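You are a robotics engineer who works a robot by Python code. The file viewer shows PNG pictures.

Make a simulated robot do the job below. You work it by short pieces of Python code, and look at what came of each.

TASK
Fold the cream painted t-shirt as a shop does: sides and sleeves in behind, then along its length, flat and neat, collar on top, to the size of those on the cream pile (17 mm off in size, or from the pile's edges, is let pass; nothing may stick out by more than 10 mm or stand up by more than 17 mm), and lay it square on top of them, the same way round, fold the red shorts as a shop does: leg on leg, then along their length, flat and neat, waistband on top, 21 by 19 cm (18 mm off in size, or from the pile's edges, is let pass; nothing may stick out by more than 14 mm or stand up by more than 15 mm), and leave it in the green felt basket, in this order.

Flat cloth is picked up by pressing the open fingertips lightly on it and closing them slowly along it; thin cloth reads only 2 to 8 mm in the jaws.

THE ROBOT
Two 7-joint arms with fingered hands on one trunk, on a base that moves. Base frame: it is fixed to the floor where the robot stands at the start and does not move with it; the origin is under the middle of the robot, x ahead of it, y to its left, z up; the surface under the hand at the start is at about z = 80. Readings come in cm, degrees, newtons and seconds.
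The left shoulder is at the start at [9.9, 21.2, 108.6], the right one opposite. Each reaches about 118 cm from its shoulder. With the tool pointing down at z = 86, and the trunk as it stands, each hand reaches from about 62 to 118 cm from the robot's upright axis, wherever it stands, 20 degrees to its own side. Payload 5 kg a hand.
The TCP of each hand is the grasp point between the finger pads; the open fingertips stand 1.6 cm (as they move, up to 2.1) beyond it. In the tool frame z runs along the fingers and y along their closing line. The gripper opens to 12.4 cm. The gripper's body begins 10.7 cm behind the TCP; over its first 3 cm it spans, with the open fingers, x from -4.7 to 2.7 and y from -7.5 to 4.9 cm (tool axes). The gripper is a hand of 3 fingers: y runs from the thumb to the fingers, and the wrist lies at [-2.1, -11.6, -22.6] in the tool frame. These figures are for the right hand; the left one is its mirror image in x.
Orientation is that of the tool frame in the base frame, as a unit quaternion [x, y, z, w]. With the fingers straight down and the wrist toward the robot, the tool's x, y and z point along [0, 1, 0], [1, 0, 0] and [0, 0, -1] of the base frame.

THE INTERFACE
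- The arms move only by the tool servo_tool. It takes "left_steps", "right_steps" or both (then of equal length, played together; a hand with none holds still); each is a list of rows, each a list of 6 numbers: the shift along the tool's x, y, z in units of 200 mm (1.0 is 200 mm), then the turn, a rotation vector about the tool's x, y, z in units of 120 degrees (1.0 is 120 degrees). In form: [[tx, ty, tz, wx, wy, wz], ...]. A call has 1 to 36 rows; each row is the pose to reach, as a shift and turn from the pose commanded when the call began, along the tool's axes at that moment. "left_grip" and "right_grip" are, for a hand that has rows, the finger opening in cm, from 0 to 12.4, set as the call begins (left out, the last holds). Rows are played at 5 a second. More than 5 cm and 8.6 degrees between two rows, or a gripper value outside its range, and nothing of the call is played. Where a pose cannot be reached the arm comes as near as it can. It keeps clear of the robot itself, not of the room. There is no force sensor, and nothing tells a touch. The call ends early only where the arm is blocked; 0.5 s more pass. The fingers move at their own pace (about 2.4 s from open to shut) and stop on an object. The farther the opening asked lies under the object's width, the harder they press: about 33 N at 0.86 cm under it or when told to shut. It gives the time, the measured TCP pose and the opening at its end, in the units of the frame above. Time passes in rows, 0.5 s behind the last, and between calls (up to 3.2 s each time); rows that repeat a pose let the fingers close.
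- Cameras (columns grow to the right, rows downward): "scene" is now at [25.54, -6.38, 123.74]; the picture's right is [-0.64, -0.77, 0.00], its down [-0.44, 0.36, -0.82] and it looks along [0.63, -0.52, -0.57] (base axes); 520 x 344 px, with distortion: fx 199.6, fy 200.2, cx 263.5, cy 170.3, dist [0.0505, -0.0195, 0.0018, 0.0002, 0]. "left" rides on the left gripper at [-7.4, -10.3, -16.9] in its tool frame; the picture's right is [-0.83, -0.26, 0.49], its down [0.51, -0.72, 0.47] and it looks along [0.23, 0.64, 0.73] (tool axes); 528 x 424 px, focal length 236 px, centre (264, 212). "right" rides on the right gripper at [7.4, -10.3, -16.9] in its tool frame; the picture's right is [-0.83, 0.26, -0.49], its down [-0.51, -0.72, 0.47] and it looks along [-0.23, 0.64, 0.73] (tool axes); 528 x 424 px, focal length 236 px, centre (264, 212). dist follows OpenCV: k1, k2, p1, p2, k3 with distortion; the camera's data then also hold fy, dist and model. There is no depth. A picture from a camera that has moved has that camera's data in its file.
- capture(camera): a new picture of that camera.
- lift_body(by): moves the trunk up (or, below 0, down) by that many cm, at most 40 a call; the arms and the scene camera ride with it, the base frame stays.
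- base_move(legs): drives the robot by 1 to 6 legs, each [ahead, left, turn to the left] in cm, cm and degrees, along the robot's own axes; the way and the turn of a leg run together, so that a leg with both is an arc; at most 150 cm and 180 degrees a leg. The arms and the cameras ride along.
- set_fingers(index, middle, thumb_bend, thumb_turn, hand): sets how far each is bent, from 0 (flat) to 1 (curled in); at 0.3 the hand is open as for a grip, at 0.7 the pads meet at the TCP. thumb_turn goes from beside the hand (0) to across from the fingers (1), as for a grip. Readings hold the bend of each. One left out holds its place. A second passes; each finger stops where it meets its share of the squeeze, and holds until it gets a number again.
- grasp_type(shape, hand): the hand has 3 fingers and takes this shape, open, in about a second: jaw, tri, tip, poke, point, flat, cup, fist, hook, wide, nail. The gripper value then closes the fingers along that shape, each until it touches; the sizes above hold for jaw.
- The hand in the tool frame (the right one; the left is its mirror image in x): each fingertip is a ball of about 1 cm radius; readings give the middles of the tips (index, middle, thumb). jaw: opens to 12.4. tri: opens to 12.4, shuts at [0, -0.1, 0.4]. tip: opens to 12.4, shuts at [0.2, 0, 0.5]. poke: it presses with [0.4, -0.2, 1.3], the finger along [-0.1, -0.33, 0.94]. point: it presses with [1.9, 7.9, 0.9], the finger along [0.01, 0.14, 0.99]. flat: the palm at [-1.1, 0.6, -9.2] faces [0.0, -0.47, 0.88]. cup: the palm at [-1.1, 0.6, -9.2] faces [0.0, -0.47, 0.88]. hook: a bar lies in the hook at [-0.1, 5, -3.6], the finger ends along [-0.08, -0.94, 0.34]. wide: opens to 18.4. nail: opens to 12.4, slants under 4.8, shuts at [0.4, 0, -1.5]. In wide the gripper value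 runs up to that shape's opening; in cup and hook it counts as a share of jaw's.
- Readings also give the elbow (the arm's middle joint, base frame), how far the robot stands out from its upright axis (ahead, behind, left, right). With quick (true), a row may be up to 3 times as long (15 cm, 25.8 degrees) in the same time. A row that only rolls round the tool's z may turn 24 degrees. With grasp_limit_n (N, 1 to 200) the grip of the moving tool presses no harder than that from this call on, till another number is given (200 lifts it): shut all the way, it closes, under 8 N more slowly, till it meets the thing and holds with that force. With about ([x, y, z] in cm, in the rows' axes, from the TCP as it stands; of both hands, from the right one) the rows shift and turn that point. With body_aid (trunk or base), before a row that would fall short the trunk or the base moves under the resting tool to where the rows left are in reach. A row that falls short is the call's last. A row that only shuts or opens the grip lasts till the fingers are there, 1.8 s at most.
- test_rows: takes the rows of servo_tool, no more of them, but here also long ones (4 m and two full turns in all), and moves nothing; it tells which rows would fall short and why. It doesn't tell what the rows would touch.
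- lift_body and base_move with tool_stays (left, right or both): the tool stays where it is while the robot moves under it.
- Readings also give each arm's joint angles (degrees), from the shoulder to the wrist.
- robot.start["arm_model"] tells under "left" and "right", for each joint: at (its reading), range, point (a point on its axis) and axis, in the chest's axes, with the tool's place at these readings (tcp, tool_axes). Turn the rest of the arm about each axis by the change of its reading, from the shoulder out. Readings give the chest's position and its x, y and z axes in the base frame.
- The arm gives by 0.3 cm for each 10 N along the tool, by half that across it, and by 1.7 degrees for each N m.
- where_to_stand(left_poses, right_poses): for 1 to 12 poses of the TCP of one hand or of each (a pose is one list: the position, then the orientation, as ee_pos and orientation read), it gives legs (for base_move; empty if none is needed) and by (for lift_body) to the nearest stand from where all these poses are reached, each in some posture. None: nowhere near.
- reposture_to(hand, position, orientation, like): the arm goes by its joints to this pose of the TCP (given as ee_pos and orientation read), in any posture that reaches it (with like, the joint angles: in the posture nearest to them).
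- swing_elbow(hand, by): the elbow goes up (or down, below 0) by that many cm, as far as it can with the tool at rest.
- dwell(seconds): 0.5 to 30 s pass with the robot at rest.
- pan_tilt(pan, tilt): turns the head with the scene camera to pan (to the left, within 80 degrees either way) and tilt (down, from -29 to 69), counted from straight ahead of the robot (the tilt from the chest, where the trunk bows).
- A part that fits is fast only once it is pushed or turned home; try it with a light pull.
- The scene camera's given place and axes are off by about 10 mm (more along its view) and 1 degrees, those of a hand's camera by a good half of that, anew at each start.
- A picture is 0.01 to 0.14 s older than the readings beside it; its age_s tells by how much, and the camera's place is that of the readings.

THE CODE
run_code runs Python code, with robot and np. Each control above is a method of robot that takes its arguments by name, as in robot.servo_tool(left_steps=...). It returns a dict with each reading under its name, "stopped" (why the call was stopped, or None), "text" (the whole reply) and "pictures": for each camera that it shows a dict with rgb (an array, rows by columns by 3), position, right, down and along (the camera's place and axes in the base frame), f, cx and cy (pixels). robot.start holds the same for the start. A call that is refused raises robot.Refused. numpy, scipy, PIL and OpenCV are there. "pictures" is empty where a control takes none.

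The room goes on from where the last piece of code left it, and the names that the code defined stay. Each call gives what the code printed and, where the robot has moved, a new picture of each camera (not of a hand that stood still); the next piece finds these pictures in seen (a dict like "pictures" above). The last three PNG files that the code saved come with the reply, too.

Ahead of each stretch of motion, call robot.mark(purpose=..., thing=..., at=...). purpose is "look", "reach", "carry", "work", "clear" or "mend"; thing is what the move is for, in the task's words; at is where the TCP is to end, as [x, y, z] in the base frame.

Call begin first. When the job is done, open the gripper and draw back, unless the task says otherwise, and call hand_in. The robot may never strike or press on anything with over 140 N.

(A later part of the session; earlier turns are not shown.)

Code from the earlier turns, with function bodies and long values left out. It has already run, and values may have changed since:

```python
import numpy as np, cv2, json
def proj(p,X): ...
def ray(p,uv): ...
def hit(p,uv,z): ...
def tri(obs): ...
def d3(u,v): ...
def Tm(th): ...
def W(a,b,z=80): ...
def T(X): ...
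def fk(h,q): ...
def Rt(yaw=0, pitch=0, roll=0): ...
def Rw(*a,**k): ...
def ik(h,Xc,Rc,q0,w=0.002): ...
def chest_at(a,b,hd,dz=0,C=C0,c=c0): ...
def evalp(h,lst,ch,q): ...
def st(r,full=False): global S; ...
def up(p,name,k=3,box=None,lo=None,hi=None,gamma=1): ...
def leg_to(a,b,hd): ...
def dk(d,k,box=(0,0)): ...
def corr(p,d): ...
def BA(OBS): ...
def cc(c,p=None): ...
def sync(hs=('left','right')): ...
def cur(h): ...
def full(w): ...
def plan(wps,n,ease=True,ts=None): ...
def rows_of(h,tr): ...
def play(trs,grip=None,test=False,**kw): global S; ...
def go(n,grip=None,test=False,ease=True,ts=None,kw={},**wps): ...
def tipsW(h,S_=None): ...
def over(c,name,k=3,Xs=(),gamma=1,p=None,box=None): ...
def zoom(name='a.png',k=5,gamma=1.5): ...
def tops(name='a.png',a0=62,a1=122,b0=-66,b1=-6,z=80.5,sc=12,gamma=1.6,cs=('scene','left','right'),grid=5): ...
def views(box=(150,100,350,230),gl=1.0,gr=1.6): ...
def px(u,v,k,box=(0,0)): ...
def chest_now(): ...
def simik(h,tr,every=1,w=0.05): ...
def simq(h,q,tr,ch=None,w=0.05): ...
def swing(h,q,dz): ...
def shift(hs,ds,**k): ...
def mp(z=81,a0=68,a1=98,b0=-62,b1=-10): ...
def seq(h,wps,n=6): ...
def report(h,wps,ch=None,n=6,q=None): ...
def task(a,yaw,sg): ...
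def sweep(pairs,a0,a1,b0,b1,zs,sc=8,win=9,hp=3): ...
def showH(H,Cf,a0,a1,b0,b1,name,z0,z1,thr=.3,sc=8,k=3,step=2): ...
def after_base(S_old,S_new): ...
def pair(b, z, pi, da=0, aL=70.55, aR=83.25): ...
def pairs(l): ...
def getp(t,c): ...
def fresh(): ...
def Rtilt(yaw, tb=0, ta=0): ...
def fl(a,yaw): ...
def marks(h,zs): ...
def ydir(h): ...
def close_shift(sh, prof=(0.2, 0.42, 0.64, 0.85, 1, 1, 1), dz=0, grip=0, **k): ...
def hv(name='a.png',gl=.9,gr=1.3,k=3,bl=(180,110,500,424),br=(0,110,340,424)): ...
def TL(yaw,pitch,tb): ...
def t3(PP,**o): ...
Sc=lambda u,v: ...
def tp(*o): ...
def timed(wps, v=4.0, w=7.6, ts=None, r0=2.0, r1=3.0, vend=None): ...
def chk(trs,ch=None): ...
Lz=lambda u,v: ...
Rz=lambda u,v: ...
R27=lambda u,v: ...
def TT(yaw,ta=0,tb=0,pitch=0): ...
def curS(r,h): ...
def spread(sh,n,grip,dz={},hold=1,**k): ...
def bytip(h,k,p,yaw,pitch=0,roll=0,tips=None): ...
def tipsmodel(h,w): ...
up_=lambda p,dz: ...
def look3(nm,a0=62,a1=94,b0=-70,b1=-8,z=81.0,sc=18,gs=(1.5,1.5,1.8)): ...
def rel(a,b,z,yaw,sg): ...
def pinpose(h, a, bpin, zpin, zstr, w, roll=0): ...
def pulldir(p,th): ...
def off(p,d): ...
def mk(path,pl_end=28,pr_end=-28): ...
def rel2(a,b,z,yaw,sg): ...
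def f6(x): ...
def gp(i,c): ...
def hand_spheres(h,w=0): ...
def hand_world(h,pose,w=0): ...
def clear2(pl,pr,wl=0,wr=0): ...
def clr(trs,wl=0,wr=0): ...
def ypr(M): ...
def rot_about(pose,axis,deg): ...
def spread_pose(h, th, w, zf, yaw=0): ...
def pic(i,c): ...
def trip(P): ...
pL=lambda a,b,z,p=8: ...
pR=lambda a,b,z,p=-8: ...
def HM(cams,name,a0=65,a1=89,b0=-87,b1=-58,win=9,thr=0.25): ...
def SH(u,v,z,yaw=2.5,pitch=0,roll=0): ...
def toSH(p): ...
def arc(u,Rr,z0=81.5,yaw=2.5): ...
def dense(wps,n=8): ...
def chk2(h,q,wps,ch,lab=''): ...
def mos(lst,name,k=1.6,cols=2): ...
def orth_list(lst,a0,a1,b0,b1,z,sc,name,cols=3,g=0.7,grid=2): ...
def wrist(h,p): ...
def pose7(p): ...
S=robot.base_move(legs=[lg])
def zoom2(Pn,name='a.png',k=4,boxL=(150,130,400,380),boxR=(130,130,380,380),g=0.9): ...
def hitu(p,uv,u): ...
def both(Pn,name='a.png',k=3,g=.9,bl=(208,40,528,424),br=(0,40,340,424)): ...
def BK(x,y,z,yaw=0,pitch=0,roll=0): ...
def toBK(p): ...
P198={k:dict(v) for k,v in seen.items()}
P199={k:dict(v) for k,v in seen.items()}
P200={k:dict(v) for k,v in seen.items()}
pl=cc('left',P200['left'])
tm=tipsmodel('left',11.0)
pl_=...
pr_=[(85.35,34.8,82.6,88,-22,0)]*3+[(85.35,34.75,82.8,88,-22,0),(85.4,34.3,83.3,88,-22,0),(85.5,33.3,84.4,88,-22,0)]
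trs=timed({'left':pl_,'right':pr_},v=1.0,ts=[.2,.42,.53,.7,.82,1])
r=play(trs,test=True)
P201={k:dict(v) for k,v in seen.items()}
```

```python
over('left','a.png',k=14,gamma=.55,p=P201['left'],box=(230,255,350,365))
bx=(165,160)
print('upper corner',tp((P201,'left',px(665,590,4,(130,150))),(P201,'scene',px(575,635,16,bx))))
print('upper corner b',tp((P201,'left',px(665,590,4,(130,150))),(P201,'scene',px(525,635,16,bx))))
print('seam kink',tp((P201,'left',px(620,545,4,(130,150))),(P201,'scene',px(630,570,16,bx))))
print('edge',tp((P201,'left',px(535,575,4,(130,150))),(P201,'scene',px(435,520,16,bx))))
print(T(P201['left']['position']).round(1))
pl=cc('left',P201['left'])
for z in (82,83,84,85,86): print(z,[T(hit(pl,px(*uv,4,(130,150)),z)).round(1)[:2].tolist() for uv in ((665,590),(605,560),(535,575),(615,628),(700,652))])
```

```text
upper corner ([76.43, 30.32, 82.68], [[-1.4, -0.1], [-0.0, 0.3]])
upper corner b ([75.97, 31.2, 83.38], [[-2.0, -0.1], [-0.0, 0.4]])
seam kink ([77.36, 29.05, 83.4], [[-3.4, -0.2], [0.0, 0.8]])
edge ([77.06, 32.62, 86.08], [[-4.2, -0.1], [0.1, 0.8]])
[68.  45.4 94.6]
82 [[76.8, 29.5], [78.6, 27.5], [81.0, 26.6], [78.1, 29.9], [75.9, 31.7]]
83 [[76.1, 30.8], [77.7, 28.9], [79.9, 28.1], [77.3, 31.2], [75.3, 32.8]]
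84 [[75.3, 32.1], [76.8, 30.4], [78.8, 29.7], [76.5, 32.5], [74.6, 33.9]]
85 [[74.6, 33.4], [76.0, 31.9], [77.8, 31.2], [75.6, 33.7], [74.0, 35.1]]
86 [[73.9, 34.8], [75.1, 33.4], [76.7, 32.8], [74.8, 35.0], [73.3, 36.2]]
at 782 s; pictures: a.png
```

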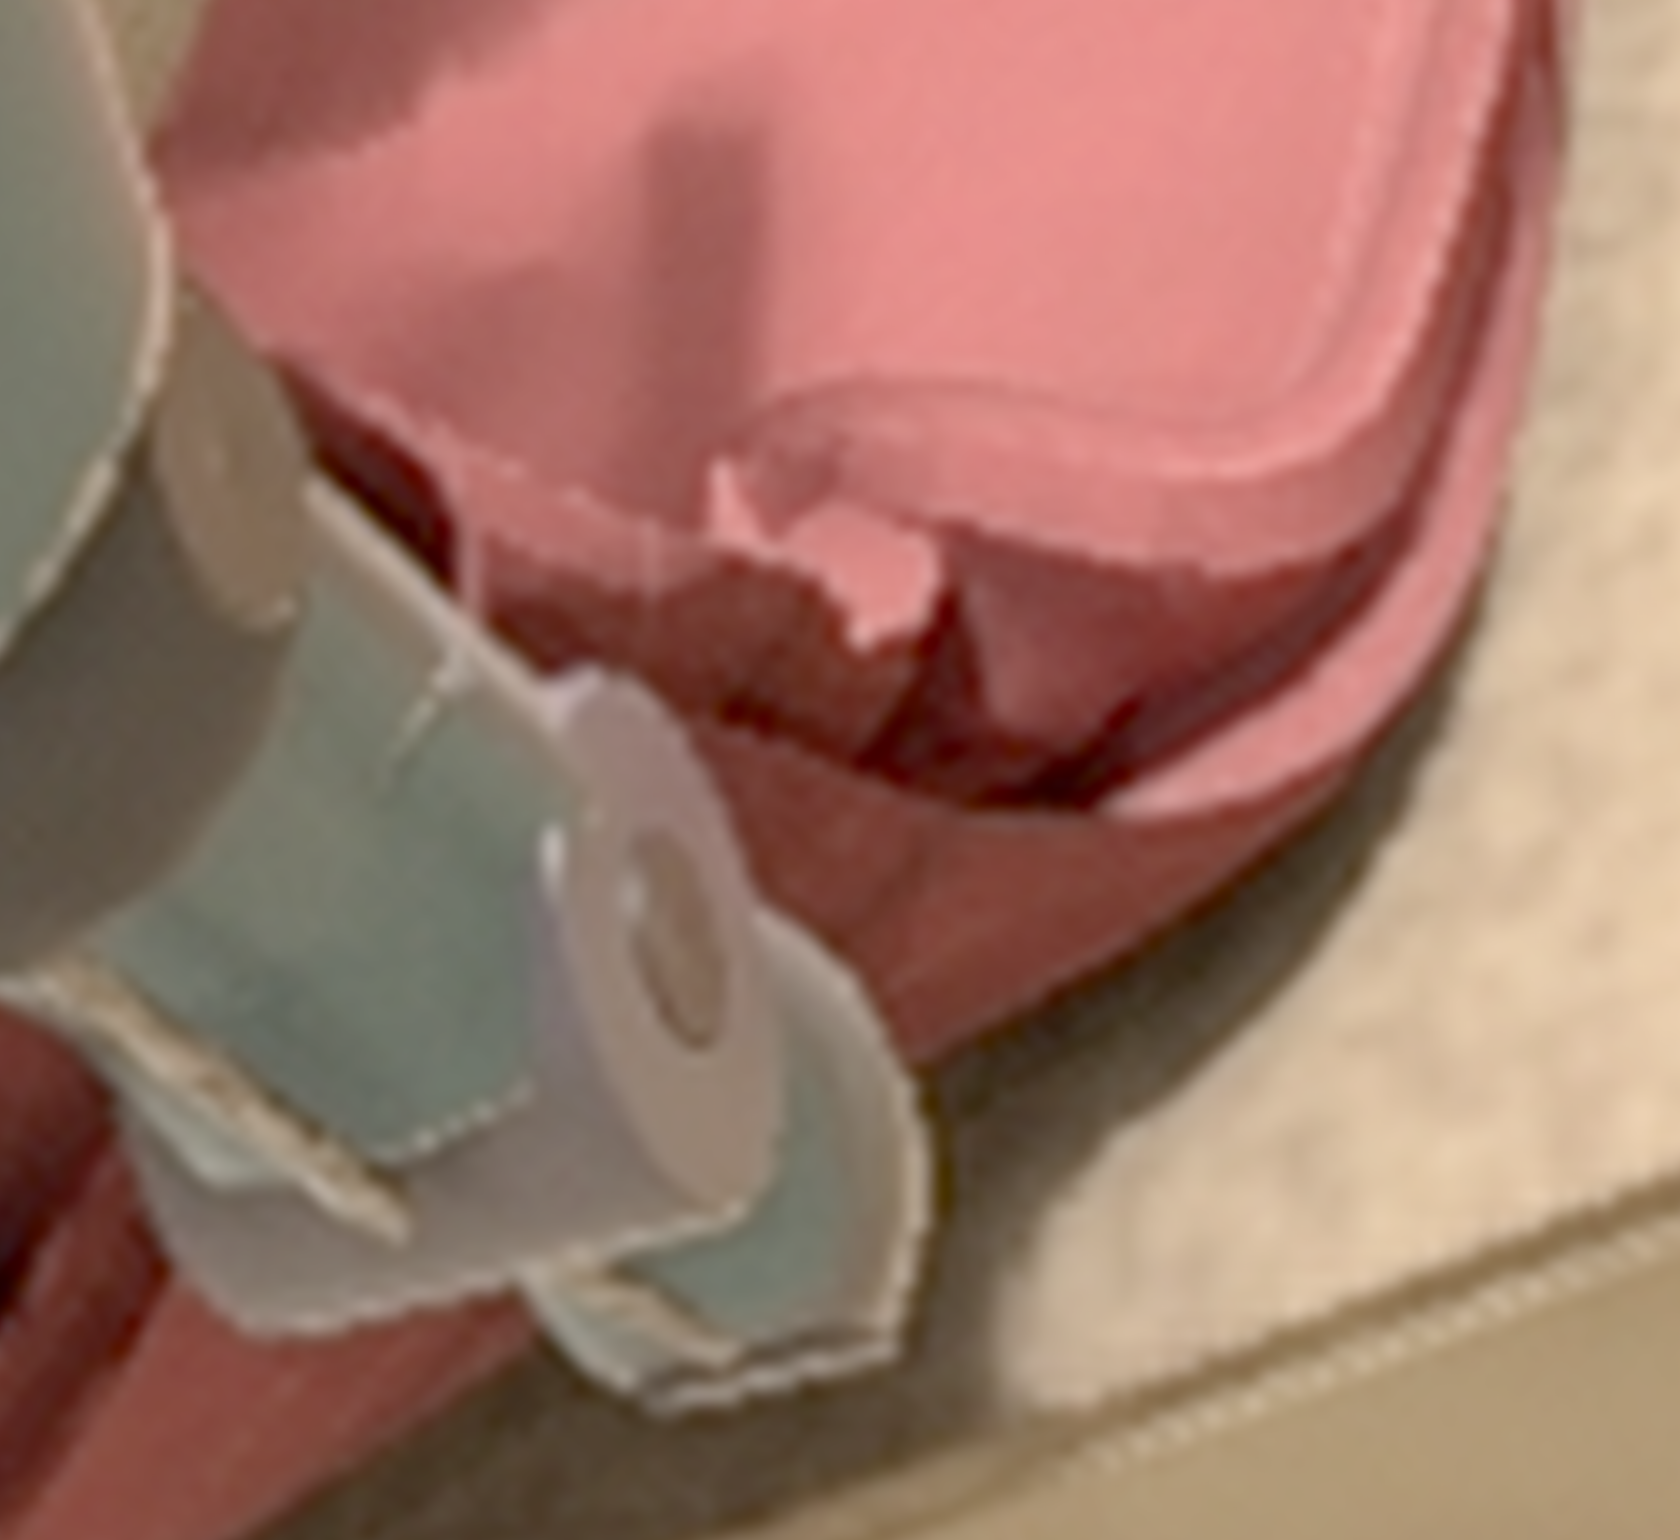

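```python
p0=cur('left'); pe=np.array(bytip('left','t',(78.1,33.5,83.1),-88,33,8,tips=[[0,0,0],[0,0,0],[0,-1.35,0.37]]))
fs=[.13,.24,.34,.44,.54,.64,.74,.84,.93,1,1,1,1]
trs={'left':np.array([p0+(pe-p0)*f for f in fs])}; chk(trs); clr(trs,4,0)
play(trs,grip=0,grasp_limit_n=20); fresh(); P202={k:dict(v) for k,v in seen.items()}
print([T(t).round(2).tolist() for t in tipsW('left')])
zoom2(P202,g=.7,boxL=(130,130,380,380))
over('scene','b.png',k=14,gamma=.8,p=P202['scene'],box=(160,150,290,225))
```

```text
left 13 rows; maxstep 1.0 |q6|min 48.0 err 0.0 marg 24.0 end [ 63.  57. -59.  90. 140. -51. -97.] elb [ 37.  72. 108.]
hand clearance 1.8
t 785.1 stopped None wall 22s ["left joints allow a turn about the tool's z of"]
  left [78.06 32.54 84.17] err [-0.02 -0.02  0.03] rot [ 0.2 -0.   0. ] w 2.52 tipz [84.75 84.92 82.29] tips [[-0.78, 2.03, 0.52], [1.59, 1.8, 0.49], [0.02, -2.9, 0.37]] elb [ 37.  72. 108.] q [ 64.  57. -61.  90. 140. -50. -98.]
[[77.43, 30.48, 84.75], [79.76, 30.95, 84.92], [78.05, 34.79, 82.29]]
at 785 s; pictures: scene, left, a.png, b.png
```

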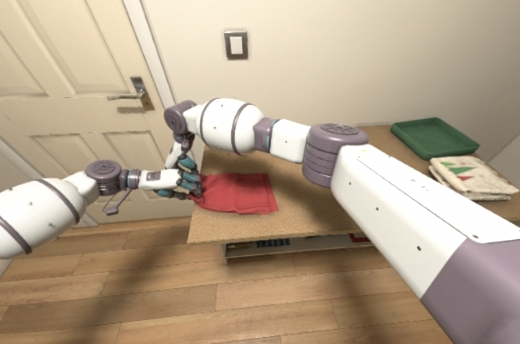

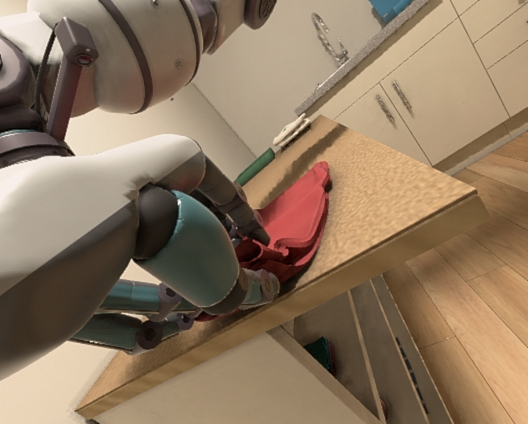

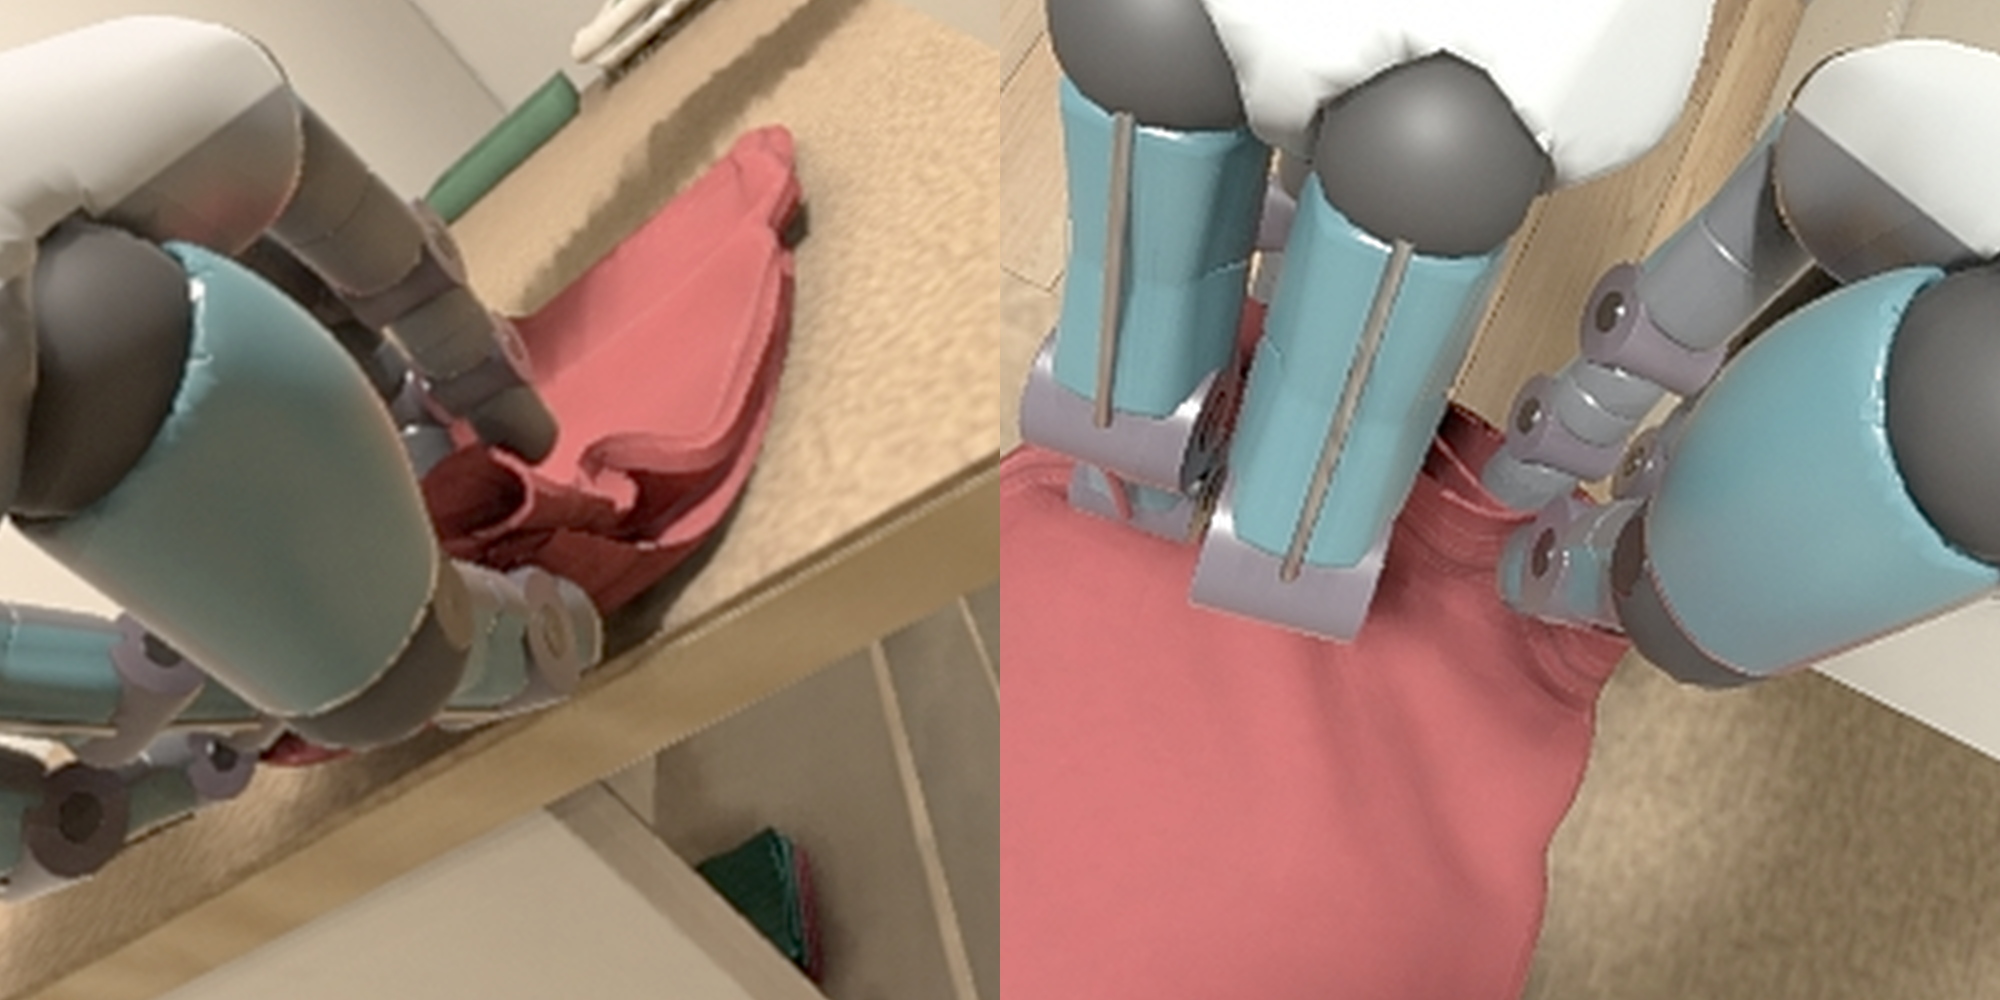

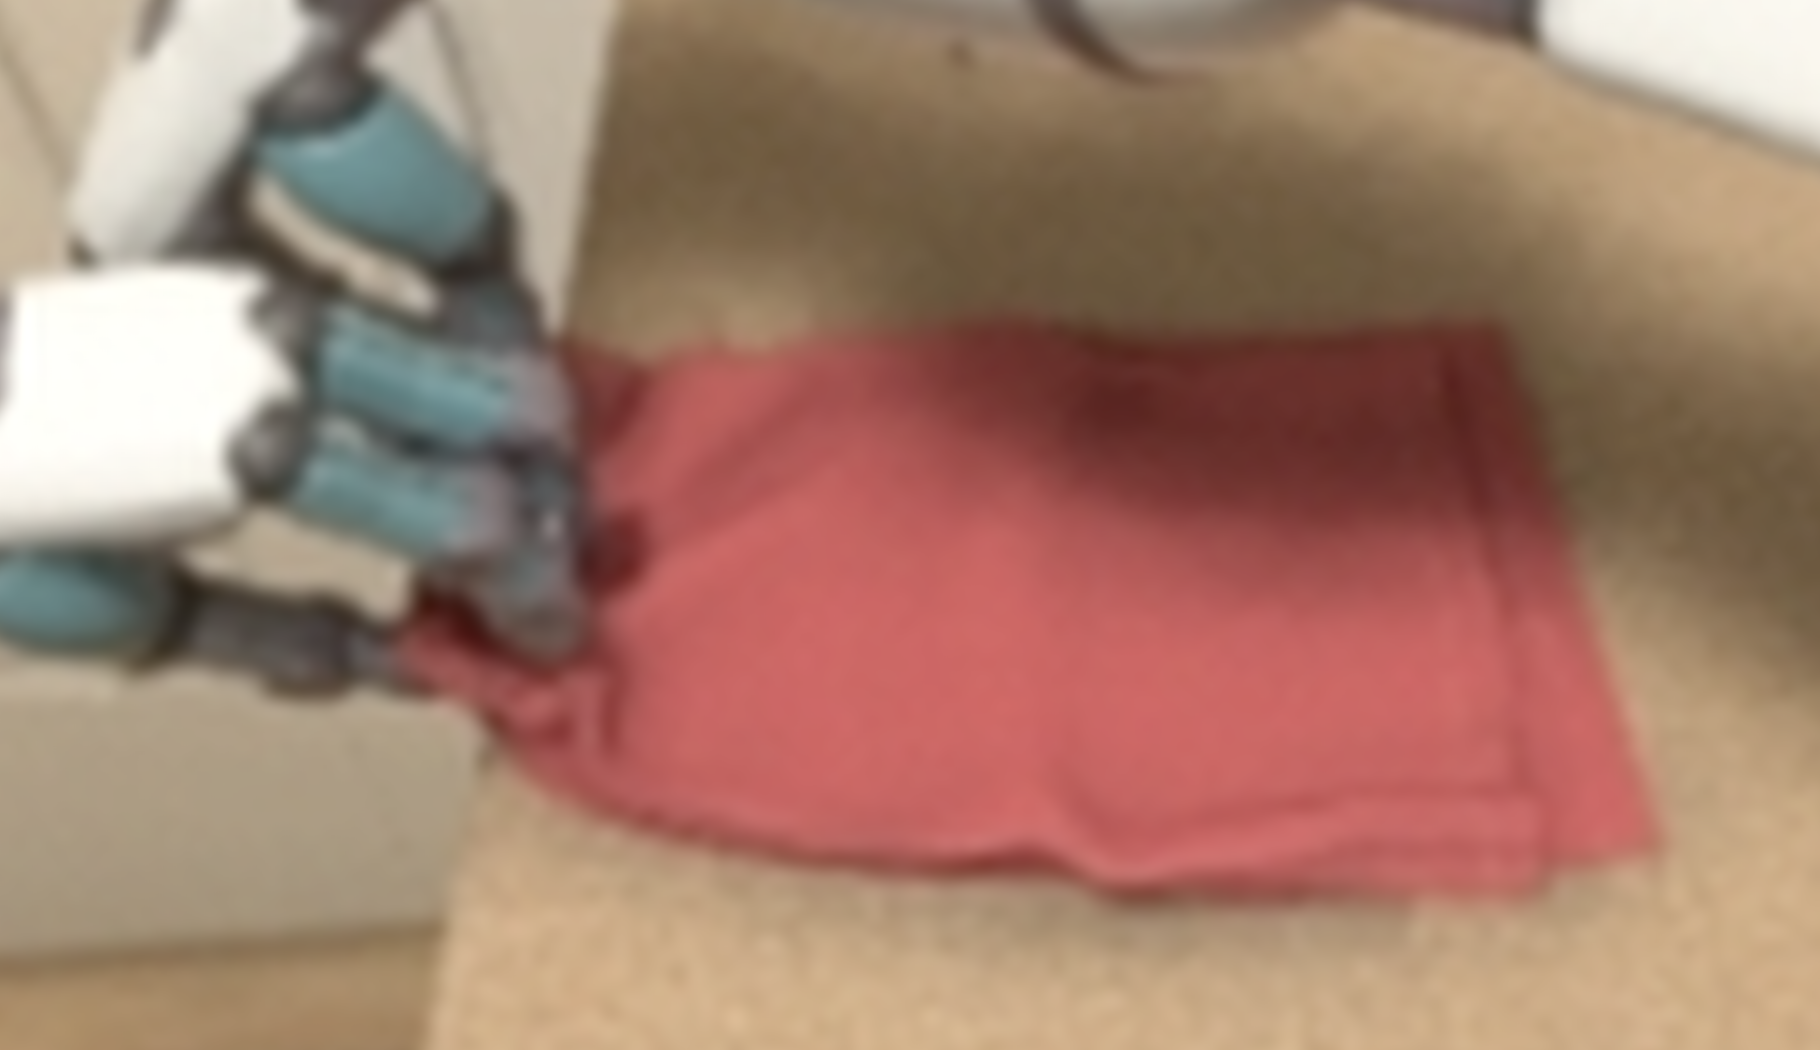

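```python
shift(('left',),[(0,0,0)]*3); fresh(); P203={k:dict(v) for k,v in seen.items()}
print([T(t).round(2).tolist() for t in tipsW('left')])
zoom2(P203,g=.7,boxL=(130,130,380,380))
```

```text
t 787.5 stopped None wall 23s ["left joints allow a turn about the tool's z of"]
  left [78.07 32.54 84.16] err [-0.01 -0.03  0.02] rot [ 0.2 -0.1 -0. ] w 0.02 tipz [83.83 84.05 82.92] tips [[-0.77, 0.18, 0.41], [1.61, 0.08, 0.41], [0.19, -1.74, 0.38]] elb [ 38.  72. 108.] q [ 64.  57. -61.  90. 140. -50. -98.]
[[77.38, 32.09, 83.83], [79.73, 32.43, 84.05], [78.26, 33.82, 82.92]]
at 788 s; pictures: scene, left, a.png
```

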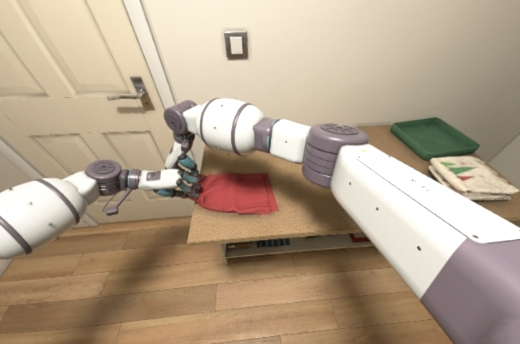

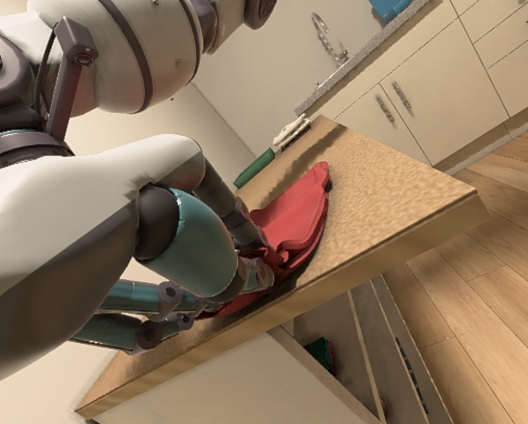

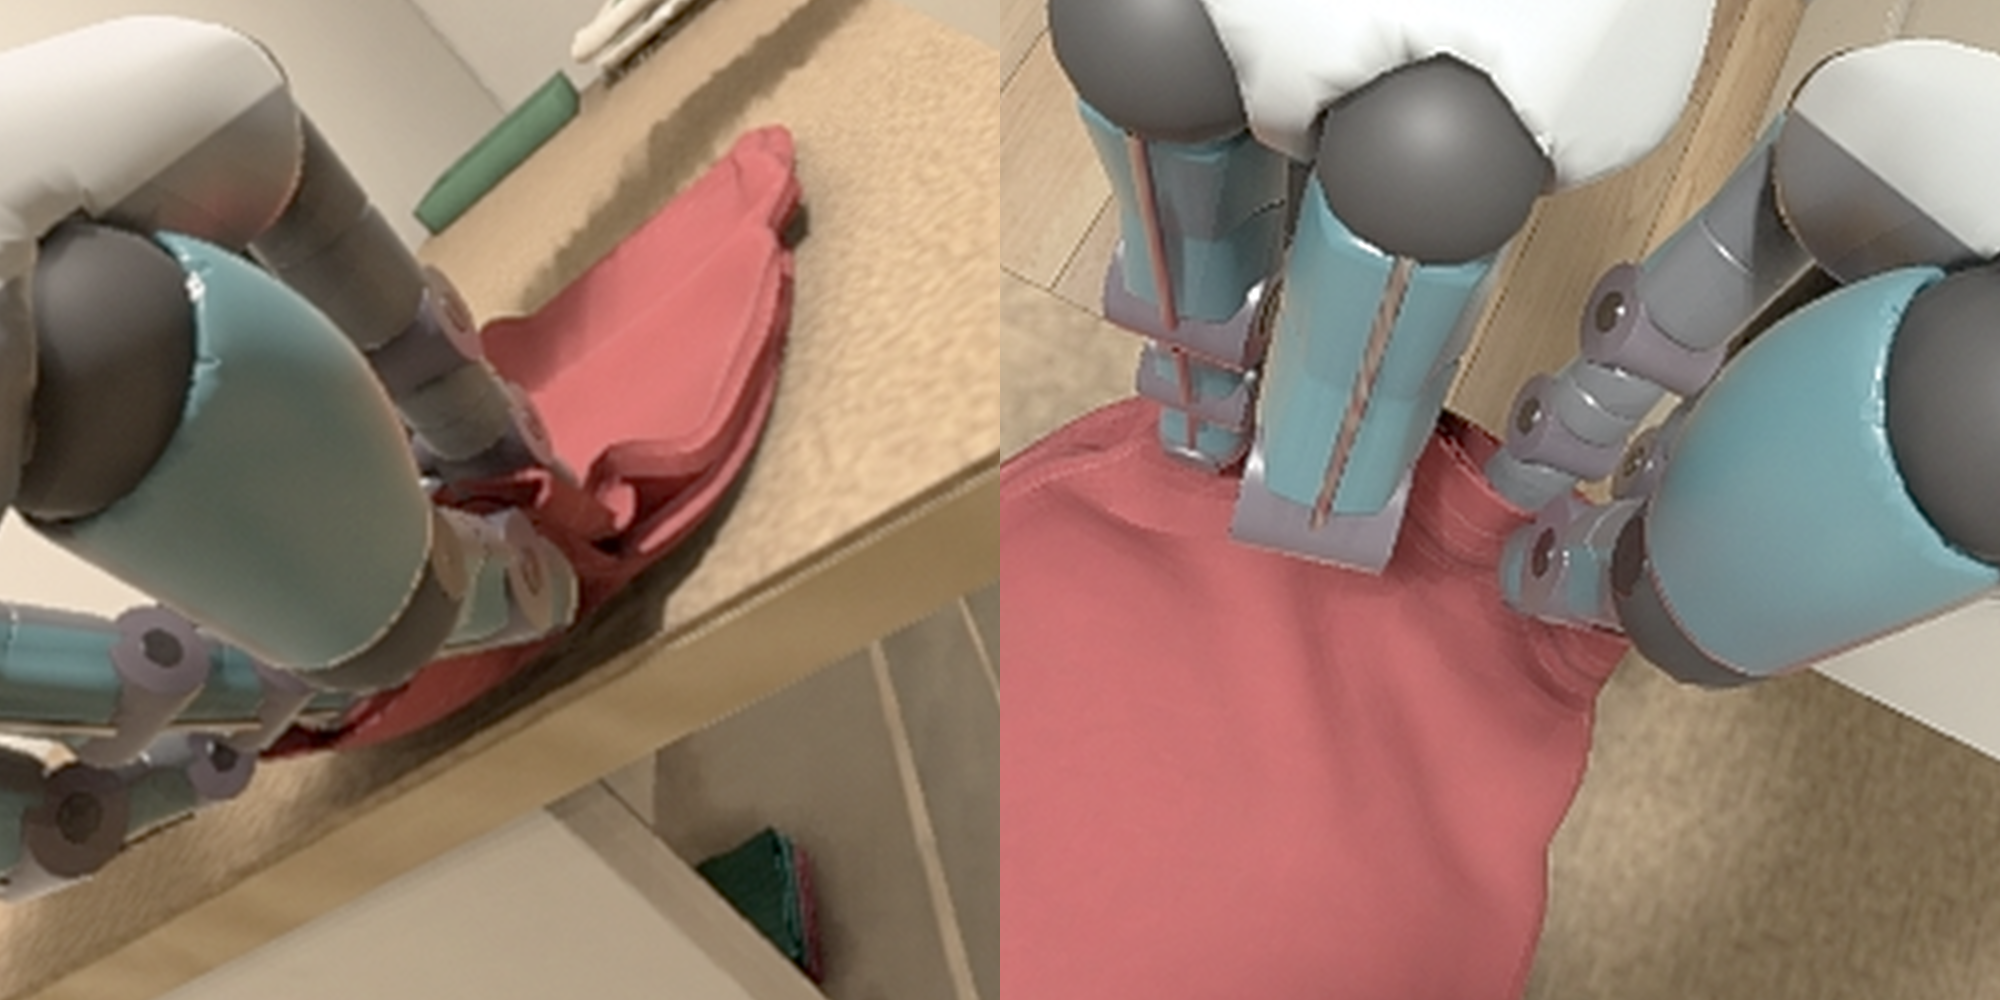

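```python
robot.mark(purpose='carry',thing='red shorts',at=[float(x) for x in W(*BK(6,-.8,83.5)[:3])])
trs=timed({'left':[(77.9,31.0,87,-88,25,8),(77.9,26.5,93.5,-88,10,8)],'right':[(85.8,31.5,87.3,88,-17,0),(86.2,26.9,93.6,88,-6,-1)]},v=1.8); chk(trs); clr(trs)
r=play(trs,test=True); assert 'every row is in reach' in r['text']
play(trs); fresh(); P204={k:dict(v) for k,v in seen.items()}
zoom2(P204,g=.7,boxL=(150,170,400,420),boxR=(60,170,310,420))
over('scene','b.png',k=12,gamma=.8,p=P204['scene'],box=(160,125,300,225))
```

```text
left 9 rows; maxstep 7.0 |q6|min 46.0 err 0.1 marg 25.0 end [ 87.  56. -75. 105. 106. -49. -55.] elb [ 44.  72. 117.]
right 9 rows; maxstep 3.0 |q6|min 68.0 err 0.0 marg 24.0 end [ 94.  16. -75.  77.  86. -68. -33.] elb [ 62. -18. 115.]
hand clearance 2.2
every row is in reach
left fingertips at the last pose, as now bent (base frame): [[81.2, -6.8, 93.1], [83.4, -7.5, 93.4], [82.8, -5.4, 92.9]]
right fingertips at the last pose, as now bent (base frame): [[88.7, -8.8, 92.8], [91.1, -10.5, 93.1], [89.1, -10.6, 93.2]]
t 789.7 stopped None wall 27s ["left joints allow a turn about the tool's z of", "right joints allow a turn about the tool's z of"]
  left [78.22 26.49 93.52] err [ 0.32 -0.01  0.02] rot [ 0.1  0.2 -0. ] w 0.02 tipz [92.92 93.28 92.92] tips [[-0.98, 0.3, 0.53], [1.53, 0.45, 0.55], [0.25, -1.49, 0.39]] elb [ 44.  72. 117.] q [ 88.  56. -76. 105. 106. -48. -55.]
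  right [85.97 26.83 93.42] err [-0.23 -0.07 -0.18] rot [ 0.2 -0.   0.2] w 0.0 tipz [92.74 93.03 93.16] tips [[1.38, 0.6, 0.59], [-1.58, 0.09, 0.41], [0.33, -0.92, 0.36]] elb [ 61. -18. 114.] q [ 94.  16. -75.  78.  86. -68. -32.]
at 790 s; pictures: scene, right, left, a.png, b.png
```

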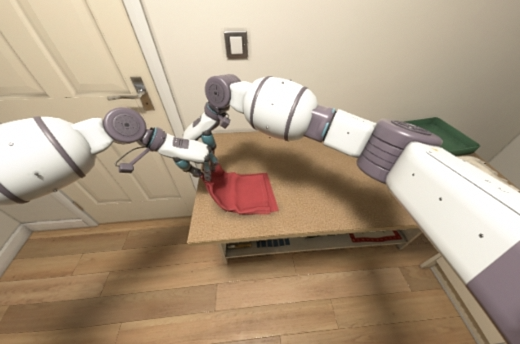

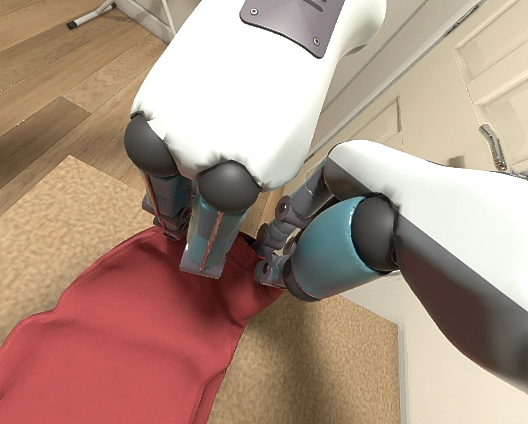

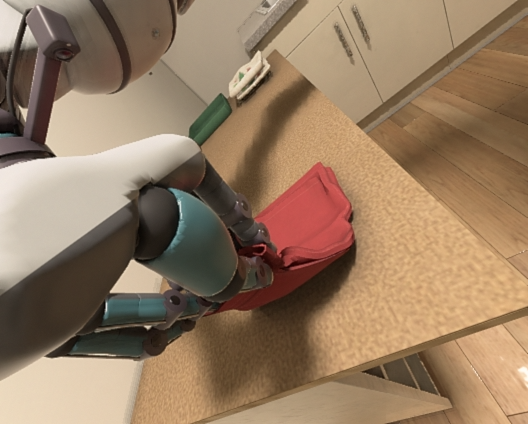

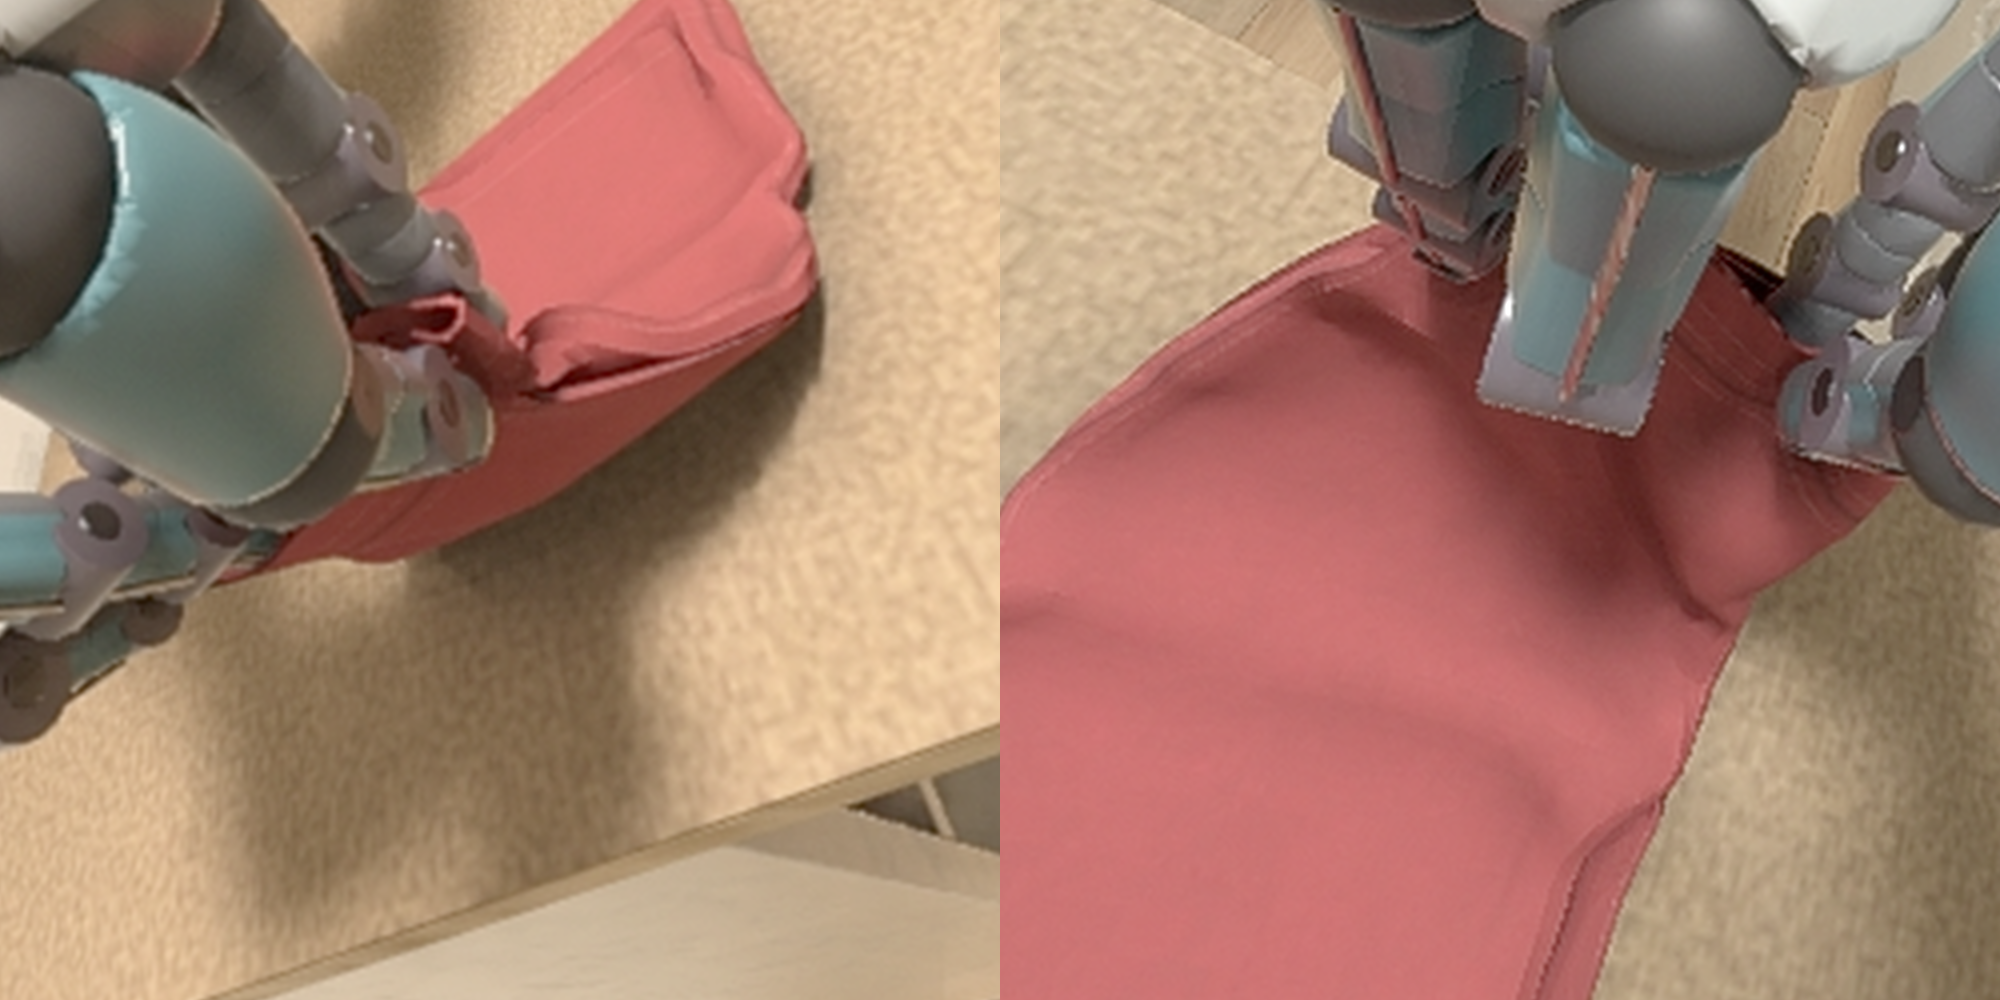

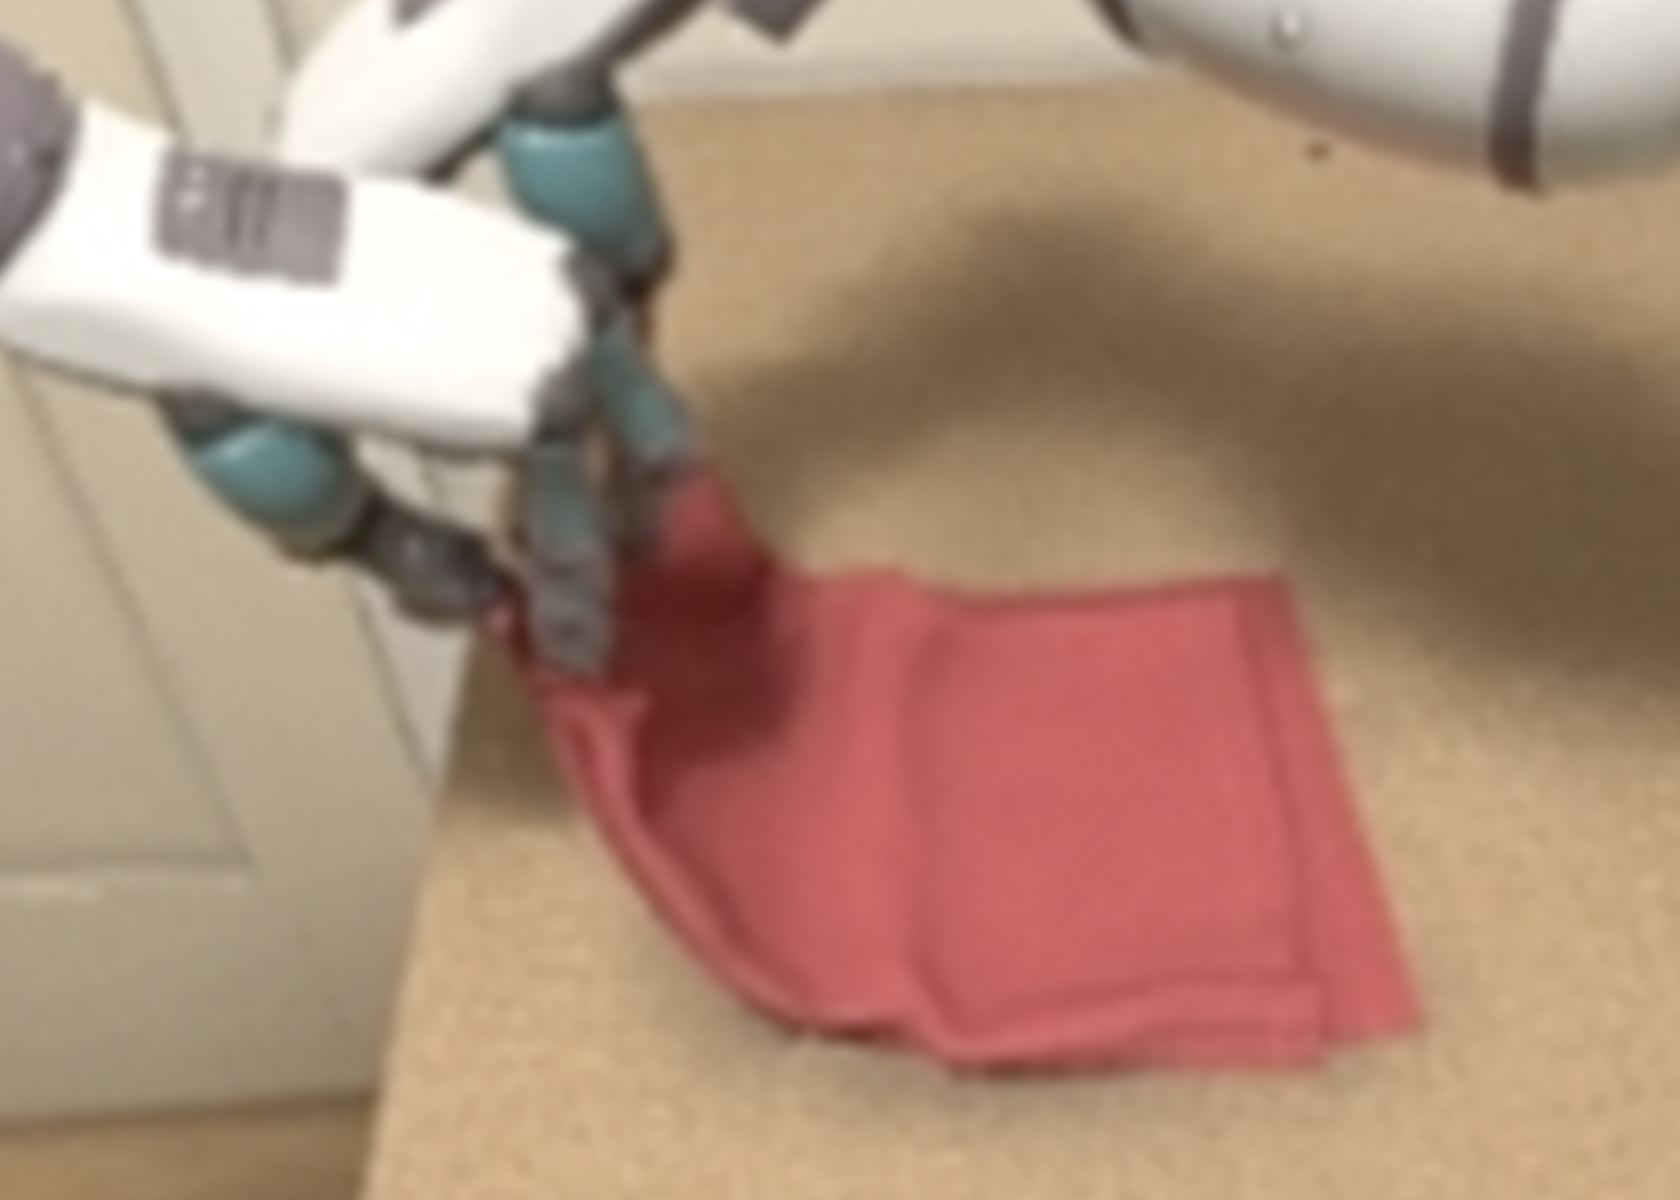

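```python
wl=[(78.5,24,96,-88,8,8),(79.7,14.5,105.5,-87,3,10),(81.8,5,113.5,-85,0,12),(84.0,-4.8,120,-84,0,14)]
wr=[(86.1,24.4,96,88,-5,-1),(87.25,15.1,105.5,89,-2,-3),(89.35,5.8,113.5,90,0,-6),(91.55,-3.85,120,91,0,-8)]
trs=timed({'left':wl,'right':wr},v=2.8,r1=4); chk(trs); clr(trs)
r=play(trs,test=True); assert 'every row is in reach' in r['text']
play(trs); fresh(); P205={k:dict(v) for k,v in seen.items()}
zoom2(P205,g=.7,boxL=(170,174,420,424),boxR=(60,174,310,424))
over('scene','b.png',k=8,gamma=.8,p=P205['scene'],box=(210,30,380,200))
```

```text
left 18 rows; maxstep 4.0 |q6|min 49.0 err 0.1 marg 37.0 end [117.  19. -78.  91.  89. -64. -16.] elb [ 63.  46. 132.]
right 18 rows; maxstep 2.0 |q6|min 68.0 err 0.0 marg 30.0 end [106.  39. -60.  79. 104. -85. -54.] elb [ 56. -36. 126.]
hand clearance 1.2
every row is in reach
left fingertips at the last pose, as now bent (base frame): [[74.3, -38.0, 119.3], [76.7, -38.8, 119.9], [75.9, -36.6, 119.7]]
right fingertips at the last pose, as now bent (base frame): [[81.3, -39.1, 119.1], [83.8, -40.7, 119.7], [81.7, -40.9, 119.5]]
t 793.7 stopped None wall 51s ["left joints allow a turn about the tool's z of", "right joints allow a turn about the tool's z of"]
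  left [ 84.13  -4.82 119.98] err [ 0.13 -0.02 -0.02] rot [-0.1 -0.2  0.1] w 0.02 tipz [119.23 119.88 119.66] tips [[-0.98, 0.3, 0.53], [1.67, 0.3, 0.51], [0.25, -1.49, 0.39]] elb [ 63.  46. 132.] q [117.  19. -79.  90.  90. -64. -16.]
  right [ 91.57  -4.07 119.87] err [ 0.02 -0.22 -0.13] rot [0.1 0.  0.3] w 0.0 tipz [119.09 119.68 119.47] tips [[1.38, 0.6, 0.59], [-1.58, 0.09, 0.41], [0.33, -0.92, 0.36]] elb [ 56. -36. 125.] q [105.  39. -59.  79. 104. -86. -54.]
at 794 s; pictures: scene, right, left, a.png, b.png
```

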